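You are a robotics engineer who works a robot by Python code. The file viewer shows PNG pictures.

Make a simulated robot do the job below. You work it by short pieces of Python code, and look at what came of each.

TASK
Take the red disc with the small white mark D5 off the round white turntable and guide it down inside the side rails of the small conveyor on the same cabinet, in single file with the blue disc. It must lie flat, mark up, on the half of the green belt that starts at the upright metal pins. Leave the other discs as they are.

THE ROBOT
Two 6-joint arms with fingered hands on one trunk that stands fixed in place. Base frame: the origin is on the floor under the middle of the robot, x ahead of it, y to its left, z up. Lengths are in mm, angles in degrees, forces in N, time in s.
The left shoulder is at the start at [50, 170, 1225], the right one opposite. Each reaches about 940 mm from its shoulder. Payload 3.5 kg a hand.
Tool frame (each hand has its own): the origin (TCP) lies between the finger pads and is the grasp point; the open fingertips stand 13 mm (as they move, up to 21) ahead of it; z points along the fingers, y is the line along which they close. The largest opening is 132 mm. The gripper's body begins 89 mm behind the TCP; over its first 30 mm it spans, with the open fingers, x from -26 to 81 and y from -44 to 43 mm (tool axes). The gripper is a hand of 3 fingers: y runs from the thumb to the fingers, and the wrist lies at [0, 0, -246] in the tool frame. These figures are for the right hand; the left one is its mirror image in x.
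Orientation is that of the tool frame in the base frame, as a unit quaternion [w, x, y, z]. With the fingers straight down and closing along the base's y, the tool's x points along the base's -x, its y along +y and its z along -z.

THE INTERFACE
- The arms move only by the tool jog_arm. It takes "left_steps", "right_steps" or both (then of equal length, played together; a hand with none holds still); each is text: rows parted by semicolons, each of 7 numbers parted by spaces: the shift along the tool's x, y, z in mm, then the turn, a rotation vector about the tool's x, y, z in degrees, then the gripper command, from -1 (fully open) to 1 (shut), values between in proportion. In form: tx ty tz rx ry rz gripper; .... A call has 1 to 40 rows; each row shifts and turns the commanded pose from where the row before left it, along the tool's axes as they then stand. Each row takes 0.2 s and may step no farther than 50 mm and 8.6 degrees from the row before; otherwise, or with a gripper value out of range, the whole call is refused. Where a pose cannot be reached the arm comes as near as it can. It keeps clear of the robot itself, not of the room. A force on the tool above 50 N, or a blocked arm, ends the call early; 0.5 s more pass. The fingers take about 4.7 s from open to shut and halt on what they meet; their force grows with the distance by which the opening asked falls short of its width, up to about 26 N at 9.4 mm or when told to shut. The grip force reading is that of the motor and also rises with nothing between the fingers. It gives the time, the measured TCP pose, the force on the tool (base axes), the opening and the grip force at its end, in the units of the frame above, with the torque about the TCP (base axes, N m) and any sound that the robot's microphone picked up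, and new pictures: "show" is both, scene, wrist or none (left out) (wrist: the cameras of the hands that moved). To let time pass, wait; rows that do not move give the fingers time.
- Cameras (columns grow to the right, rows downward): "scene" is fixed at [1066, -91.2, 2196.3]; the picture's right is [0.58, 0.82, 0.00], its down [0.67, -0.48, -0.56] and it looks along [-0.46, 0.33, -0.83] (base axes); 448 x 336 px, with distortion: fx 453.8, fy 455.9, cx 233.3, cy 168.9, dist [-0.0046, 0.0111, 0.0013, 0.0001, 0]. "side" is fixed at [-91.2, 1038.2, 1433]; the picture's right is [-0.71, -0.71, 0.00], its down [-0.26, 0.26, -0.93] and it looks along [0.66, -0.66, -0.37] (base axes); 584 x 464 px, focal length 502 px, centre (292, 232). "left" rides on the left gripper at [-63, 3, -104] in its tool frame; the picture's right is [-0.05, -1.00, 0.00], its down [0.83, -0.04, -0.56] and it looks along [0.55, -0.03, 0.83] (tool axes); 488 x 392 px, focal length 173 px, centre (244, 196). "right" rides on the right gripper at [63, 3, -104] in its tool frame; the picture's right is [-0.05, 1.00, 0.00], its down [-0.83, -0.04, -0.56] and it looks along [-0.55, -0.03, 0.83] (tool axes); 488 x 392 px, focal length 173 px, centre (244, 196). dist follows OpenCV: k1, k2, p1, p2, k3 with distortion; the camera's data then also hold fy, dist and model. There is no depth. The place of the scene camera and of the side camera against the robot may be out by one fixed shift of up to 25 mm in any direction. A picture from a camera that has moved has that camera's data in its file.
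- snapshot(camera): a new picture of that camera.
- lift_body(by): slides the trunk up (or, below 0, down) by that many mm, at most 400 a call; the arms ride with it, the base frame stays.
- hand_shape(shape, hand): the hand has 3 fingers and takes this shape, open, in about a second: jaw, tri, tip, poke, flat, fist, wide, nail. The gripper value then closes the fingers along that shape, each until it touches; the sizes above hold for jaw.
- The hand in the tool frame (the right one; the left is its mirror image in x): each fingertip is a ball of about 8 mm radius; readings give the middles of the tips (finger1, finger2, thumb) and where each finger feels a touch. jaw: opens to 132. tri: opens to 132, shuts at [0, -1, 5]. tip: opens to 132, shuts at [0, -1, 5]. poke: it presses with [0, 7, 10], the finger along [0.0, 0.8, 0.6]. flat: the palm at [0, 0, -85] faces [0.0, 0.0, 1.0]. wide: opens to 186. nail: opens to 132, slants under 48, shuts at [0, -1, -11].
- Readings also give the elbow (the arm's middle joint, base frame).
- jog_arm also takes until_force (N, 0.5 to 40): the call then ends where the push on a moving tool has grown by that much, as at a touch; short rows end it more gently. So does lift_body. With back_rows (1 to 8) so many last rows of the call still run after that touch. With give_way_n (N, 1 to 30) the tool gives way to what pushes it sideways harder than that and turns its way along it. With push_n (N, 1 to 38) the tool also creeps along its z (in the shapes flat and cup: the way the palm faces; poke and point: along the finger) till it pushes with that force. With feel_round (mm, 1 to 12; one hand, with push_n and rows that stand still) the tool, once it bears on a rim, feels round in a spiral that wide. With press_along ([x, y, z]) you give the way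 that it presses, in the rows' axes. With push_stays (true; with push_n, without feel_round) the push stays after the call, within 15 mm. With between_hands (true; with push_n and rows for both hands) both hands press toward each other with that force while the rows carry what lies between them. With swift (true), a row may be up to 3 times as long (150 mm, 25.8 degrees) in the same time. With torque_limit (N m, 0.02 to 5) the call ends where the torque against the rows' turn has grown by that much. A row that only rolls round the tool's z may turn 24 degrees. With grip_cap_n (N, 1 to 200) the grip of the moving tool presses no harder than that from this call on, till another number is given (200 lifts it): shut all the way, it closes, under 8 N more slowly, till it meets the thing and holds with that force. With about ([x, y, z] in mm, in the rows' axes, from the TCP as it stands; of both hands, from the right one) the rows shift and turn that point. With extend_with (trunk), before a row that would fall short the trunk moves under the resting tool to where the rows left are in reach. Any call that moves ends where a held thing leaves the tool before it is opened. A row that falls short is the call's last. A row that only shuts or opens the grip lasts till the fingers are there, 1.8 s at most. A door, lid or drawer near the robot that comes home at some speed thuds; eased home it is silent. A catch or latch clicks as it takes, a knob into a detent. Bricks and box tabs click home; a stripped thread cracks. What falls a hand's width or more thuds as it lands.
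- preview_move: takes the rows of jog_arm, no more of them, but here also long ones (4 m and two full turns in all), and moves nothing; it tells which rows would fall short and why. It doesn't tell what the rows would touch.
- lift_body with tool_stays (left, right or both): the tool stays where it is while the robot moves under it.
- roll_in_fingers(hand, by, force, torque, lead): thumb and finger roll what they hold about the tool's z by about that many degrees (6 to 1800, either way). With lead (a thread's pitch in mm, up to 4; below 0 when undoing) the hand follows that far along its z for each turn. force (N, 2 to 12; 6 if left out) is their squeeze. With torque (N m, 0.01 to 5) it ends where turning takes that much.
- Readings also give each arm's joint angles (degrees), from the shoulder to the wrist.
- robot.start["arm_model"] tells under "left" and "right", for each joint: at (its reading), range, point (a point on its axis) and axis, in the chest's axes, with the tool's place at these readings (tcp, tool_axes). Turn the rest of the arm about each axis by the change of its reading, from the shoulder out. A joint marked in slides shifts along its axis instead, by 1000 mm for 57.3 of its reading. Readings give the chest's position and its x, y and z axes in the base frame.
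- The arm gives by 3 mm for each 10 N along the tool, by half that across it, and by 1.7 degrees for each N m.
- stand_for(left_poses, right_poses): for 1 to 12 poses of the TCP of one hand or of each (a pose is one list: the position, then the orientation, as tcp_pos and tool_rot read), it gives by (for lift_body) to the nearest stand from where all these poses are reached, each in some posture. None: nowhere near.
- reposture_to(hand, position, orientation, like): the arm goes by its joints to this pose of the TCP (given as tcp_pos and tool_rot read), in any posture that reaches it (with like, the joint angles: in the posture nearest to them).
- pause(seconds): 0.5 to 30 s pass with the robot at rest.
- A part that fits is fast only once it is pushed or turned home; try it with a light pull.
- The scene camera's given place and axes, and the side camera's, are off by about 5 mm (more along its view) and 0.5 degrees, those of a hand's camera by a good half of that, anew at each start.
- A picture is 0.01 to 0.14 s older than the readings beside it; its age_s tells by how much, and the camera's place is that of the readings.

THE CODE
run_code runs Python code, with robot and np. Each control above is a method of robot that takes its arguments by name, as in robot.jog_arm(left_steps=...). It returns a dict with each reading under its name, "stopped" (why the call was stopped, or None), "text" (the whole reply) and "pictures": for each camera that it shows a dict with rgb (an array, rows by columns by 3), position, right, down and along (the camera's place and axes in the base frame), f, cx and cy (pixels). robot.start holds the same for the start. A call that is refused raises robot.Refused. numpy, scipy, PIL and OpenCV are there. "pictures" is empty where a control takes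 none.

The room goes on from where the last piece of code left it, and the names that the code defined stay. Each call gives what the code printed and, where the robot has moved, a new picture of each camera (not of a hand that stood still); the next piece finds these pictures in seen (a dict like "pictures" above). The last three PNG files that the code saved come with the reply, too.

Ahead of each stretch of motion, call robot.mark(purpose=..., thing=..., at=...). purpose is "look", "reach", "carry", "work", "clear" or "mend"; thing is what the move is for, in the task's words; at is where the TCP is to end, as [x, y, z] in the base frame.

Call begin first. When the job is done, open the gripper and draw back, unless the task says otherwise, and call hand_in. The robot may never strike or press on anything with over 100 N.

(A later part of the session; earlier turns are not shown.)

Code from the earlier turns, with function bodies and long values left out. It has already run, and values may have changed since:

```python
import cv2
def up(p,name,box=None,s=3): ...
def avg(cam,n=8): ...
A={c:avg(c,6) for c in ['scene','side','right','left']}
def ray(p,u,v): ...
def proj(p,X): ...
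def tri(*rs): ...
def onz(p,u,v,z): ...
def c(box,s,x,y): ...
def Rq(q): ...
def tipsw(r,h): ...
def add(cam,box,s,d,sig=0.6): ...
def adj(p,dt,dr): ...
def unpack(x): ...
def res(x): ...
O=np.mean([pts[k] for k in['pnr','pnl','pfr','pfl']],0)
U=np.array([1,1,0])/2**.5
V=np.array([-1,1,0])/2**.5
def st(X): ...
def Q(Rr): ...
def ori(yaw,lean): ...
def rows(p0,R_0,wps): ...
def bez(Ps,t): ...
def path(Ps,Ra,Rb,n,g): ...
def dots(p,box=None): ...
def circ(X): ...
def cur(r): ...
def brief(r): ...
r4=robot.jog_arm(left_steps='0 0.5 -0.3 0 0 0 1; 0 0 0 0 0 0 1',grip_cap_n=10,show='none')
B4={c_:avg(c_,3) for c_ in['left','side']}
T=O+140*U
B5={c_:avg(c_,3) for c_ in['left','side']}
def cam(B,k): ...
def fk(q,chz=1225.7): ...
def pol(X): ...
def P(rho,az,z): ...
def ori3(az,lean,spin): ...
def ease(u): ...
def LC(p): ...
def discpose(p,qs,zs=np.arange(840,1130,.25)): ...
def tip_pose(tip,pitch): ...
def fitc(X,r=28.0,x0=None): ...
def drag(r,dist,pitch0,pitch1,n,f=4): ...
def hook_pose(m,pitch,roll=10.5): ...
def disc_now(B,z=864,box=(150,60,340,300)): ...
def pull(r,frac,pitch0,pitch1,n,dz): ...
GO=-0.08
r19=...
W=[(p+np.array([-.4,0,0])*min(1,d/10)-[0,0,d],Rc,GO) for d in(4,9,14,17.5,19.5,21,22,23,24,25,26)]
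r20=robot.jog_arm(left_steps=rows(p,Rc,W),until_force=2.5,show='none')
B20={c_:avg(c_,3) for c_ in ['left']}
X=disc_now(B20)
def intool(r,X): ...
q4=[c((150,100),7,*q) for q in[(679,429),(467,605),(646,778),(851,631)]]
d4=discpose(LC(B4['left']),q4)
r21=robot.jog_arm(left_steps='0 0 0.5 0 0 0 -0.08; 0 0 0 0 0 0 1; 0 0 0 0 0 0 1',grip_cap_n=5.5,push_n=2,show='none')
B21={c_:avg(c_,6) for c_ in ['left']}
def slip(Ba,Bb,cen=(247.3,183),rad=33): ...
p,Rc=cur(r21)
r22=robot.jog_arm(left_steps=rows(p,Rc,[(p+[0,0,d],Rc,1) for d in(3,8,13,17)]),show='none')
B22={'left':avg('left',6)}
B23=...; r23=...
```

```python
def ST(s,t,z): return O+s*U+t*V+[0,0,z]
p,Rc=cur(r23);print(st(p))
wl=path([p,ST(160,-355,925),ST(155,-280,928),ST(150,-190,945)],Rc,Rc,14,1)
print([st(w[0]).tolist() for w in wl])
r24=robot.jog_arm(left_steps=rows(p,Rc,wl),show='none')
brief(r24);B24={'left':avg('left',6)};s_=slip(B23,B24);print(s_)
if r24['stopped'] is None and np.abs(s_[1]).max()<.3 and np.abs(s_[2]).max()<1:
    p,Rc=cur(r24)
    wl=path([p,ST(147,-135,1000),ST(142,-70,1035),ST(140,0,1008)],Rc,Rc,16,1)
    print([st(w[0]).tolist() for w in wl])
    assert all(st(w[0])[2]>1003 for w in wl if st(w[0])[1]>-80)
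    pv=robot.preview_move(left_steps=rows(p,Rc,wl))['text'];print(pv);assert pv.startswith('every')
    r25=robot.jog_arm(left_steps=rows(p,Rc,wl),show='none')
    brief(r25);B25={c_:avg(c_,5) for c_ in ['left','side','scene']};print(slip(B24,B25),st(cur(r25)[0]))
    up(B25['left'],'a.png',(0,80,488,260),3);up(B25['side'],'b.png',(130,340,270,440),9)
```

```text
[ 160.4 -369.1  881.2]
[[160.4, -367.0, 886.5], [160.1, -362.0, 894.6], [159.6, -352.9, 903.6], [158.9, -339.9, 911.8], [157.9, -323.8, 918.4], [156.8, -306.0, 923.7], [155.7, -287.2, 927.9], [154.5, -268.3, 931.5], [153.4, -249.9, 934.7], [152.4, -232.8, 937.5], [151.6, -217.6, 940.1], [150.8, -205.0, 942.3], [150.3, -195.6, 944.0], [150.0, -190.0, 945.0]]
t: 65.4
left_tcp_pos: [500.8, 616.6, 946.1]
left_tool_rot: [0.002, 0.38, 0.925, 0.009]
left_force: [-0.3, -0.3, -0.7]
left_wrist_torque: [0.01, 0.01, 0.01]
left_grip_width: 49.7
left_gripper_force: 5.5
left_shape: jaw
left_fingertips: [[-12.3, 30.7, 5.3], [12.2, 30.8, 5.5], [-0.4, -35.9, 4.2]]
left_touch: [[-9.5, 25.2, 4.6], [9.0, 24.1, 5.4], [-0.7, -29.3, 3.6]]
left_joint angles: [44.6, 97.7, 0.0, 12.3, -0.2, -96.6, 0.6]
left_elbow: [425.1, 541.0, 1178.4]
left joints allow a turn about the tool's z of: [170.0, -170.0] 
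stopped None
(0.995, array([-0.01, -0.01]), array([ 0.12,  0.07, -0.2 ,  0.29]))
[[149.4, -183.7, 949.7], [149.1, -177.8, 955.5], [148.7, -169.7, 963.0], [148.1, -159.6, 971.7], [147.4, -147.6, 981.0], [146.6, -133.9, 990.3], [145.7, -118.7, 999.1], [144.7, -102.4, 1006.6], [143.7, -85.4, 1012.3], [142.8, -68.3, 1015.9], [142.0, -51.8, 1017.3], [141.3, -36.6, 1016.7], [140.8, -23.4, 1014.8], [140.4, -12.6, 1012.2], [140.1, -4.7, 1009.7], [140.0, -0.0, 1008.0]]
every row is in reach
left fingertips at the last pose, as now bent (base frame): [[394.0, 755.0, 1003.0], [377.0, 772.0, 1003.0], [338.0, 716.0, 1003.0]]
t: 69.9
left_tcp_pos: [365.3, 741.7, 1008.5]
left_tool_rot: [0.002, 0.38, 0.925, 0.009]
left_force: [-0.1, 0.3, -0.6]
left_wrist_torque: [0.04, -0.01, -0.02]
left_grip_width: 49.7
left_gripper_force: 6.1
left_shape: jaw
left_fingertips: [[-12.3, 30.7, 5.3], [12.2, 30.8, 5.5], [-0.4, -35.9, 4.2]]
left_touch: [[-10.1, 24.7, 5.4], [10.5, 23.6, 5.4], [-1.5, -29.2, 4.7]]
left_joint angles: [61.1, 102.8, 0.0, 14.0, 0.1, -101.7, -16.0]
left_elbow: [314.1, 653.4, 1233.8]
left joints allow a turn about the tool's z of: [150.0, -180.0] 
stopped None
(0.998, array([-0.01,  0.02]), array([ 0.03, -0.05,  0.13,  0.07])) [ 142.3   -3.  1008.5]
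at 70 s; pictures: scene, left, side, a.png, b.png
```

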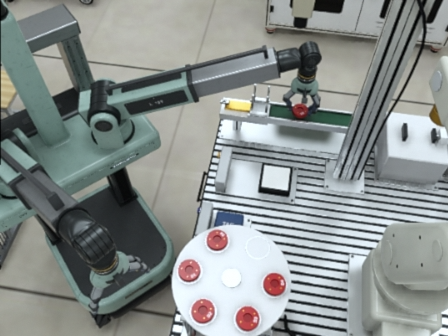

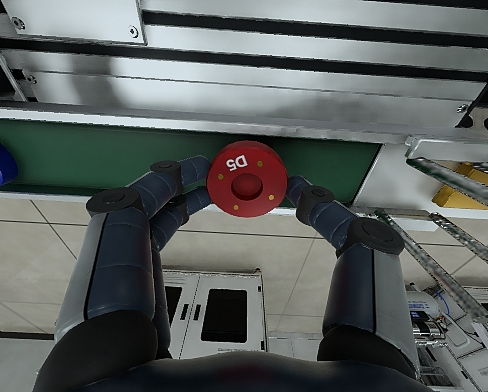

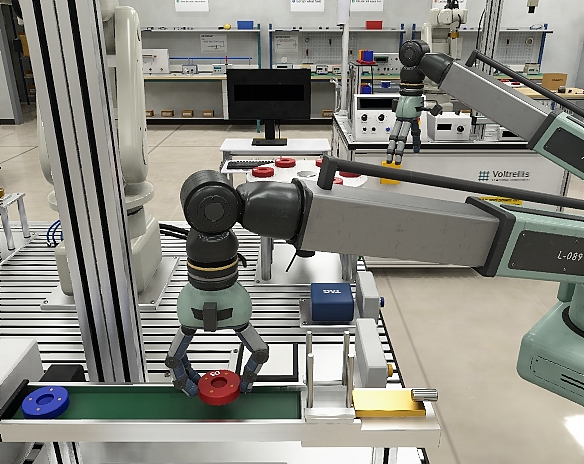

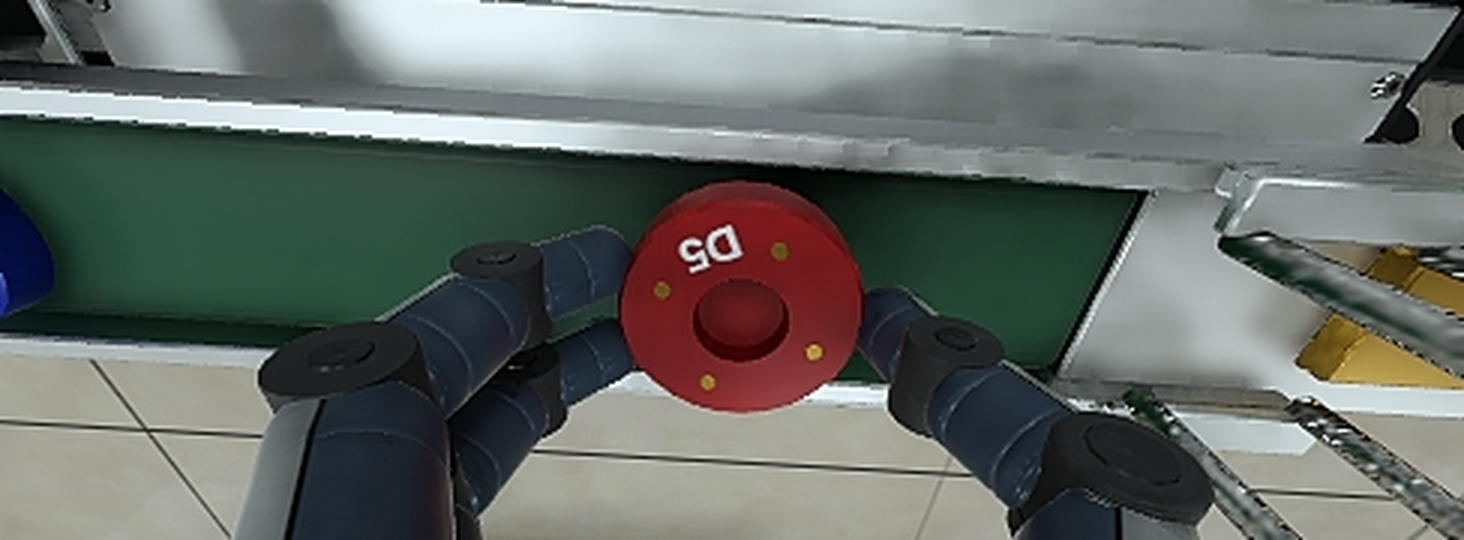

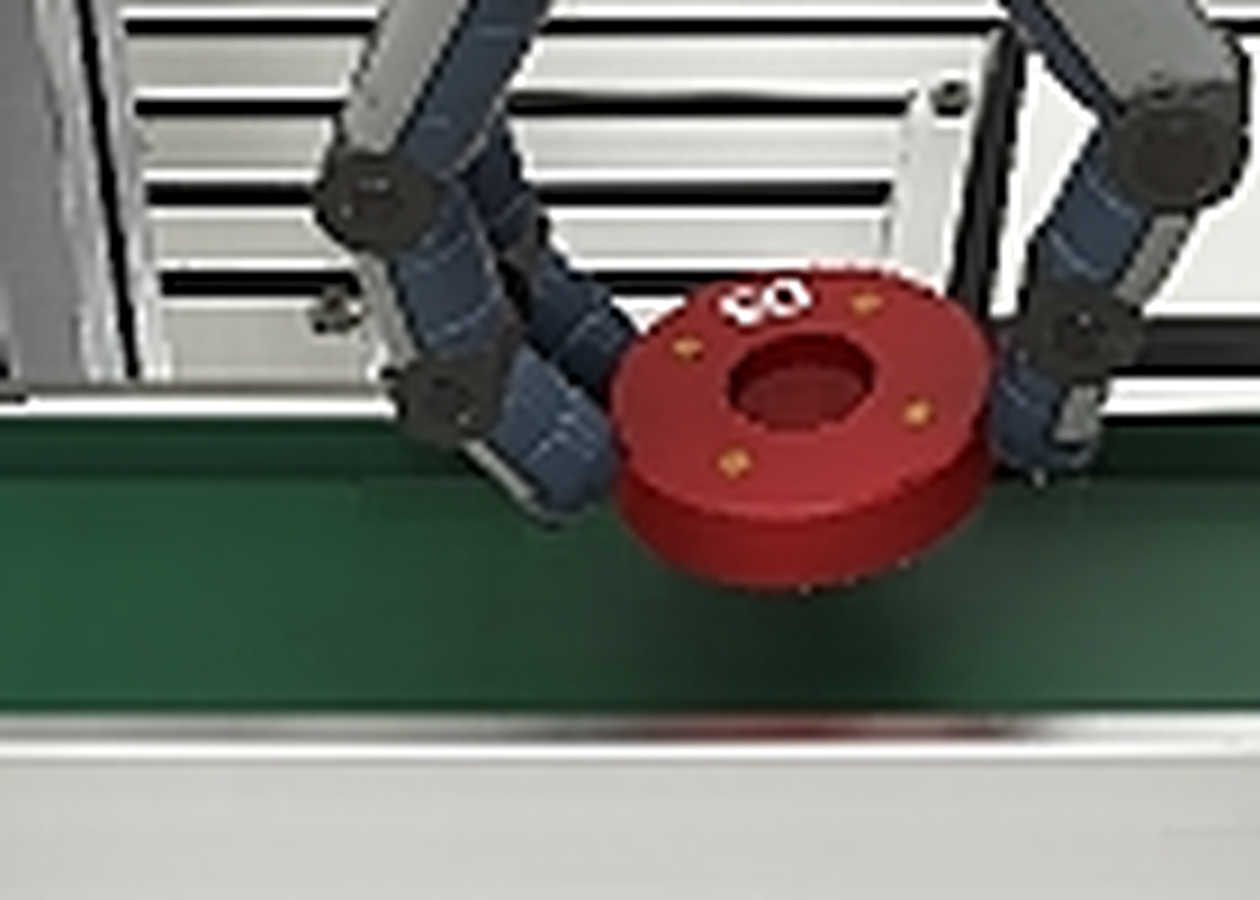

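```python
def edge(p,u0,u1,v0,v1,rise):
    g=p['rgb'][...,0].astype(float);out=[]
    for u in range(u0,u1):
        col=g[v0:v1,u];th=(np.percentile(col,15)+np.percentile(col,90))/2
        for i in range(len(col)-1):
            if (rise and col[i]<th<=col[i+1]) or (not rise and col[i]>=th>col[i+1] and col[i+1:].max()<th):
                out.append((u+.5,v0+i+.5+(th-col[i])/(col[i+1]-col[i])));break
    return np.mean(out,0)
def ray2(p,u,v): o,d=ray(p,u,v);return np.array([(o-O)@V,o[2]]),np.array([d@V,d[2]])
def x2(a,b): k=np.linalg.solve(np.c_[a[1],-b[1]],b[0]-a[0]);return a[0]+k[0]*a[1]
L25=LC(B25['left']);Sd=cam(B25,'side')
ql=[c((150,100),7,*q) for q in[(769,445),(494,537),(601,752),(849,681)]];qs=[c((130,340),9,*q) for q in[(866,302),(686,347),(735,462),(917,412)]]
dl=discpose(L25,ql);print('disc by left',st(dl),'by side',st(discpose(Sd,qs)))
print([st(tri(ray(L25,*a),ray(Sd,*b))[0]) for a,b in zip(ql,qs)])
dz=np.mean([x2(ray2(L25,*a),ray2(Sd,*b)) for a,b in zip(ql,qs)],0);print('disc t,z',dz)
e1=edge(L25,200,240,125,142,False);e2=edge(L25,283,295,202,212,True)
f1=edge(Sd,150,170,384,392,False);f2=edge(Sd,250,280,414,424,True);print(e1,e2,f1,f2)
a=x2(ray2(L25,*e1),ray2(Sd,*f1));b=x2(ray2(L25,*e2),ray2(Sd,*f2));print(a,b,(a+b)/2-dz)
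print('belt',x2(ray2(L25,*c((0,80),3,150,315)),(b,np.array([0,1.]))),x2(ray2(Sd,160,392.9),(a,np.array([0,1.]))))
```

```text
disc by left [ 140.7   -4.5 1009.2] by side [ 141.     0.9 1012. ]
[array([ 134.1,  -21.7, 1008.2]), array([ 159. ,  -10.8, 1008.4]), array([ 148.2,   14.1, 1008.2]), array([ 123.6,    3.2, 1008.3])]
disc t,z [  -3.84 1008.19]
[219.5  132.08] [289.   208.54] [160.   386.21] [265.   419.35]
[-32.08 979.  ] [ 33.25 980.56] [  4.43 -28.41]
belt [ 33.25 963.37] [-32.08 967.63]
at 70 s; pictures: none, as the robot has not moved
```

```python
p,Rc=cur(r25)
r26=robot.jog_arm(left_steps=rows(p,Rc,[(p+V*t-[0,0,d],Rc,1) for t,d in((1.5,2),(3,5),(3.6,8),(3.6,10.5))]),show='none')
p,Rc=cur(r26);print(st(p))
if r26['stopped'] is None and abs(st(p)[1]-1.3)<2.2:
    W=[(p-[0,0,d],Rc,1) for d in(3,6,9,11,12.5,14,15,16,17,18,19,20,21,22,23)]
    r27=robot.jog_arm(left_steps=rows(p,Rc,W),until_force=2.5,show='none')
    brief(r27);print(st(cur(r27)[0]))
B27={c_:avg(c_,5) for c_ in ['left','side','scene']};print(slip(B25,B27))
up(B27['left'],'a.png',(0,80,488,260),3);up(B27['side'],'b.png',(130,340,270,440),9)
```

```text
[141.1   0.3 998.1]
t: 73.2
left_tcp_pos: [361.4, 742.6, 984.7]
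left_tool_rot: [0.001, 0.382, 0.924, 0.008]
left_force: [0.2, -1.4, -0.1]
left_wrist_torque: [-0.01, 0.02, -0.04]
left_grip_width: 49.7
left_gripper_force: 5.1
left_shape: jaw
left_fingertips: [[-12.3, 30.7, 5.3], [12.2, 30.8, 5.5], [-0.4, -35.9, 4.2]]
left_touch: [[-10.1, 25.5, 5.0], [10.2, 23.4, 5.7], [-1.7, -31.0, 5.8]]
left_joint angles: [61.5, 100.8, 0.0, 13.7, 0.1, -99.8, -16.3]
left_elbow: [311.6, 653.1, 1212.9]
left joints allow a turn about the tool's z of: [150.0, -180.0]
stopped in row 8 (left hand): the force on the tool changed by as much as was asked; the commanded pose now lies on the row's line, as far along as the tool got 
stopped stopped in row 8 (left hand): the force on the tool changed by as much as was asked; the commanded pose now lies on the row's line, as far along as the tool got
[140.1   0.4 984.7]
(0.999, array([-0.16,  0.05]), array([ 0.31, -0.07,  0.11,  0.16]))
at 73 s; pictures: scene, left, side, a.png, b.png
```

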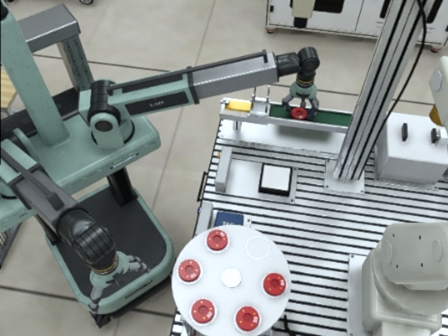

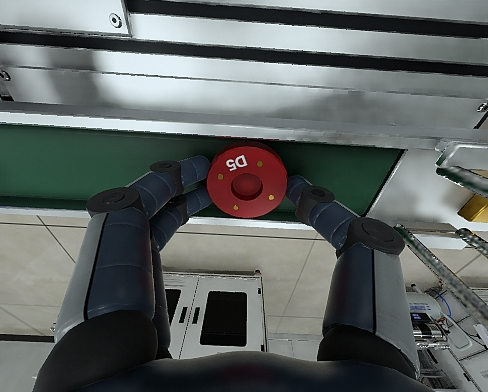

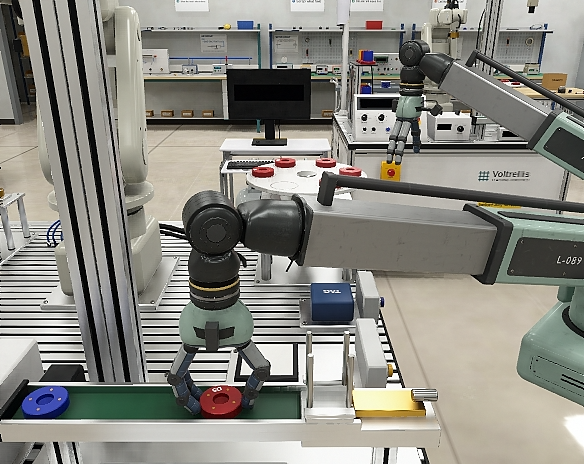

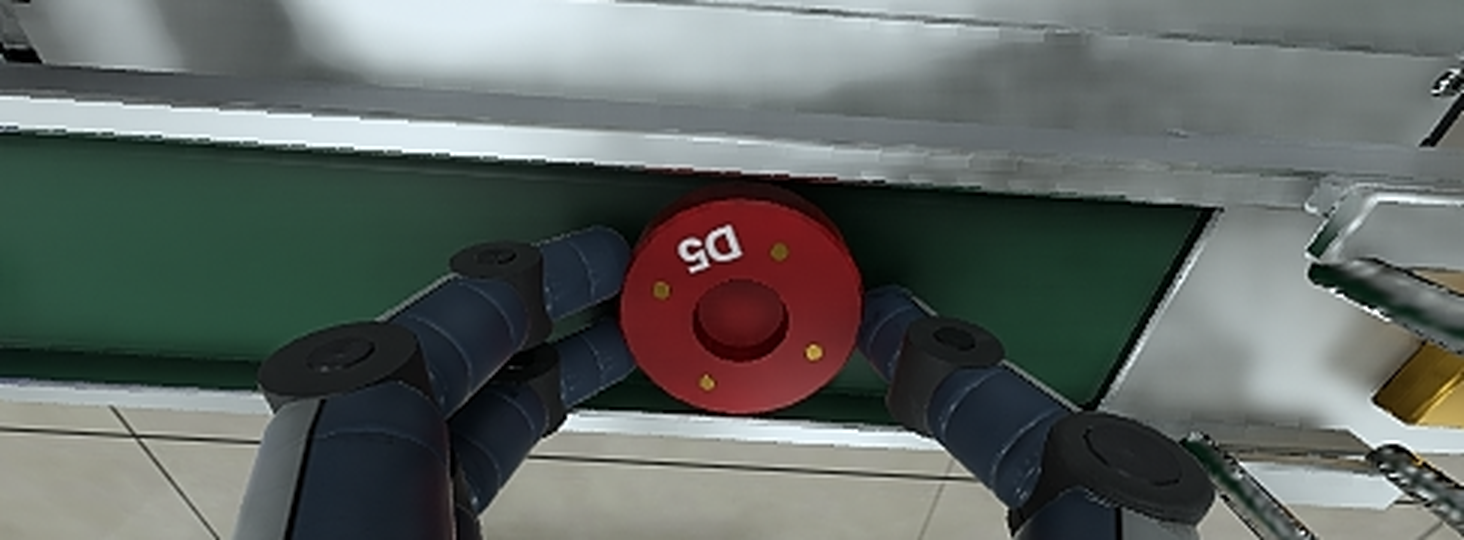

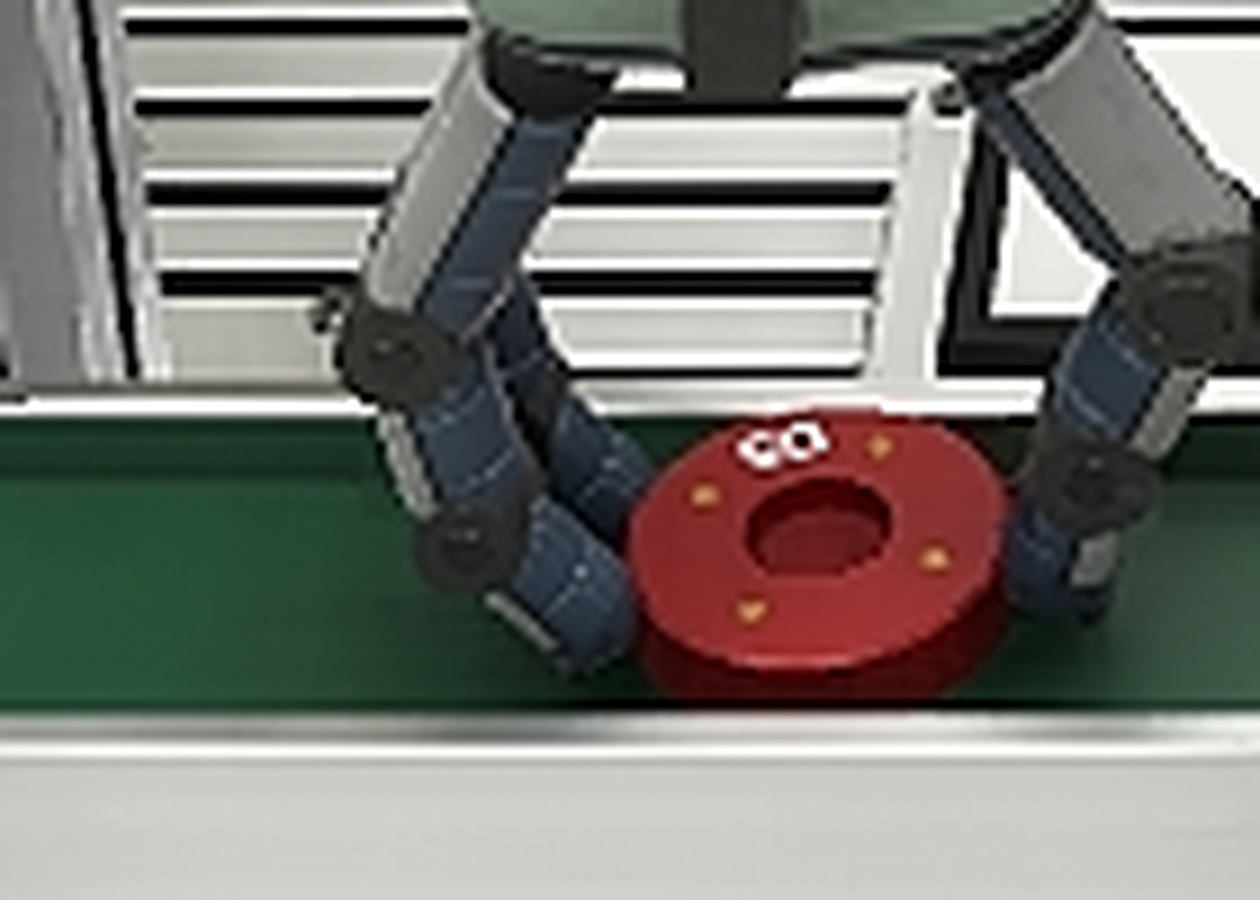

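```python
p,Rc=cur(r27);E=ST(135,-45,1110)
robot.mark(purpose='clear',thing='red disc D5',at=E.tolist())
W=[(p,Rc,-0.05)]+path([p,p+[0,0,75],E],Rc,Rc,9,-0.25)
pv=robot.preview_move(left_steps=rows(p,Rc,W))['text'];print(pv);assert pv.startswith('every')
r28=robot.jog_arm(left_steps=rows(p,Rc,W),show='none');brief(r28)
B28={c_:avg(c_,5) for c_ in ['left','side','scene']}
up(B28['left'],'a.png',(0,110,488,280),3);up(B28['side'],'b.png',(0,320,450,450),3.2)
up(np.hstack([A['scene']['rgb'][215:336,160:305],B28['scene']['rgb'][215:336,160:305]]),'c.png',None,5)
```

```text
every row is in reach
left fingertips at the last pose, as now bent (base frame): [[420.0, 722.0, 1105.0], [403.0, 738.0, 1105.0], [365.0, 683.0, 1105.0]]
t: 76.3
left_tcp_pos: [389.9, 708.8, 1107.2]
left_tool_rot: [0.002, 0.381, 0.924, 0.009]
left_force: [-0.1, -0.6, -0.1]
left_wrist_torque: [0.02, 0.01, 0.0]
left_grip_width: 81.3
left_gripper_force: 0.1
left_shape: jaw
left_fingertips: [[-12.1, 48.6, 6.0], [11.6, 49.7, 4.8], [0.5, -50.9, 4.4]]
left_joint angles: [57.7, 111.3, 0.0, 14.8, 0.0, -110.2, -12.5]
left_elbow: [337.2, 623.9, 1319.0]
left joints allow a turn about the tool's z of: [160.0, -180.0] 
stopped None
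at 76 s; pictures: scene, left, side, a.png, b.png, c.png
```

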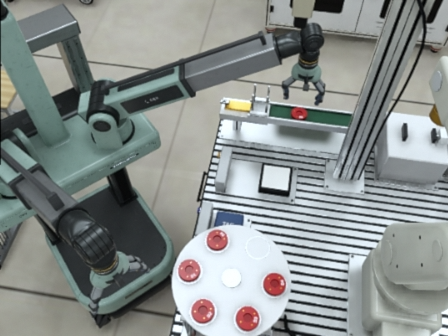

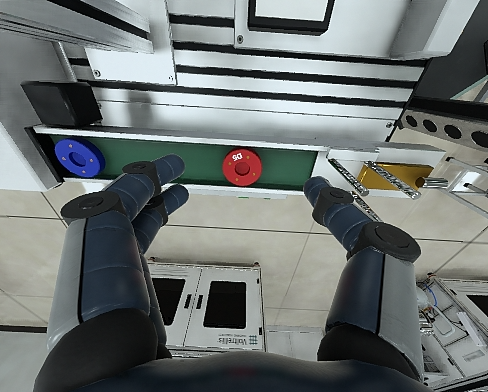

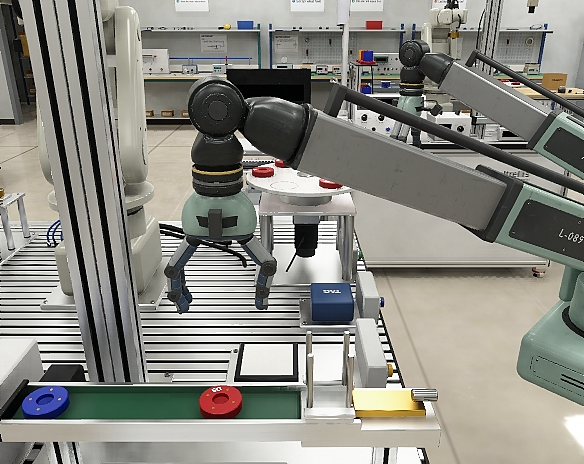

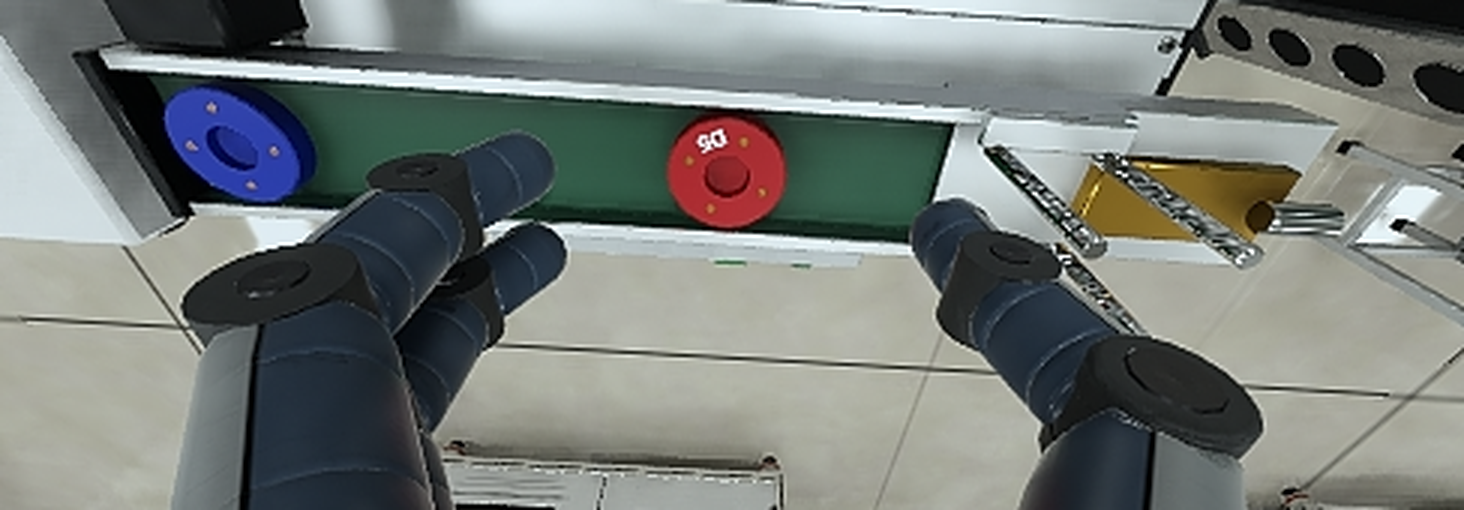

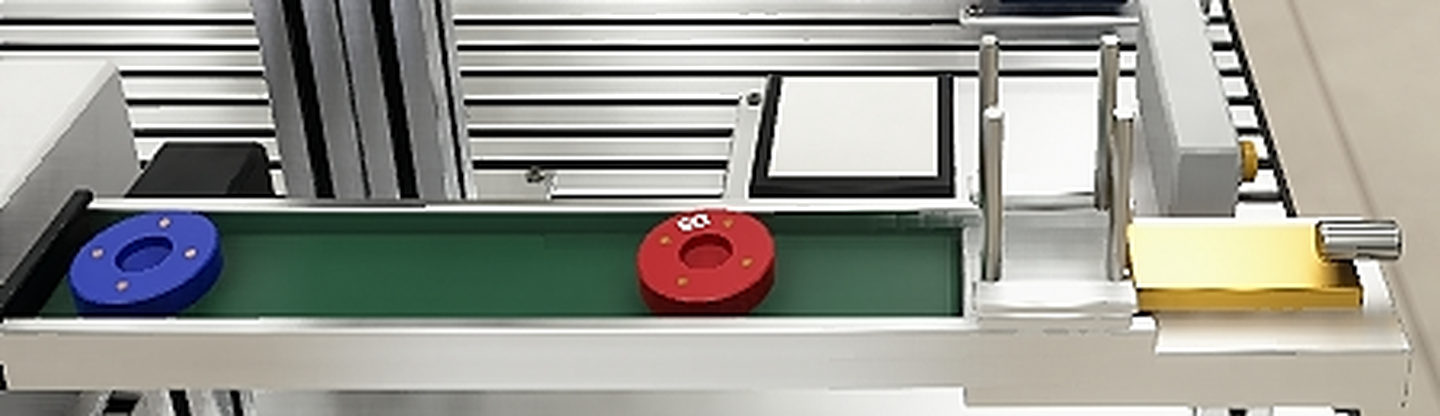

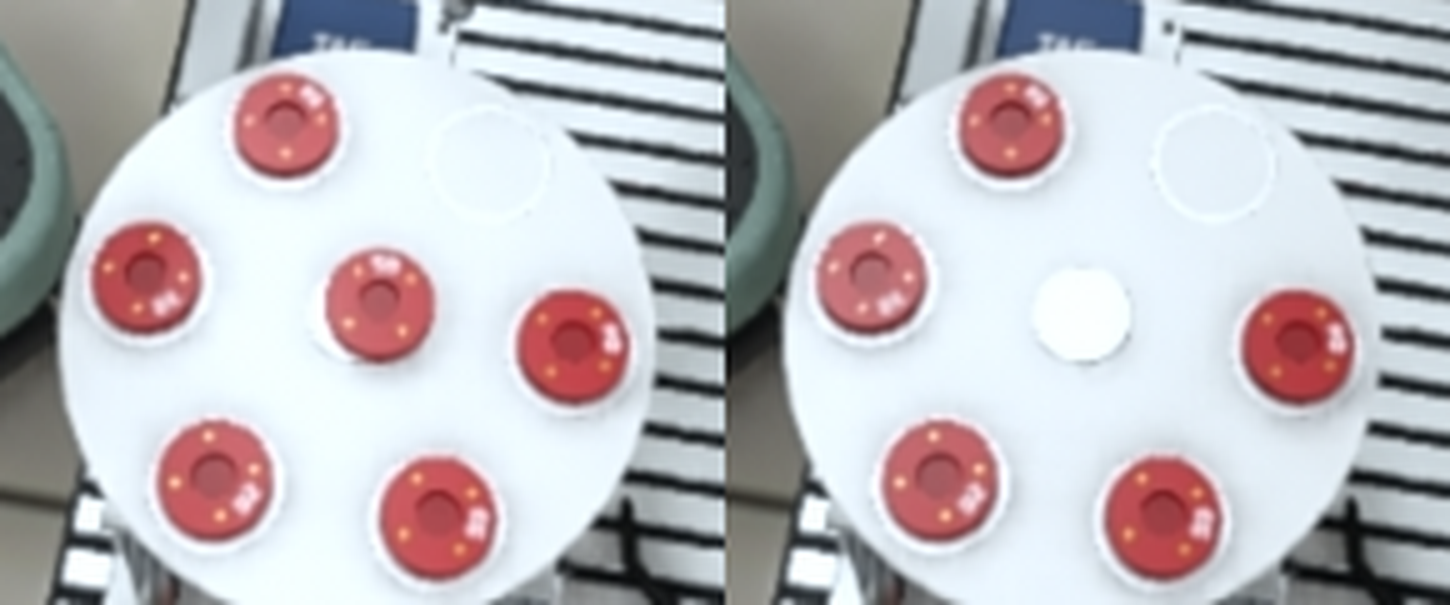

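Request:
hand_in()

```text
Handed in.
```

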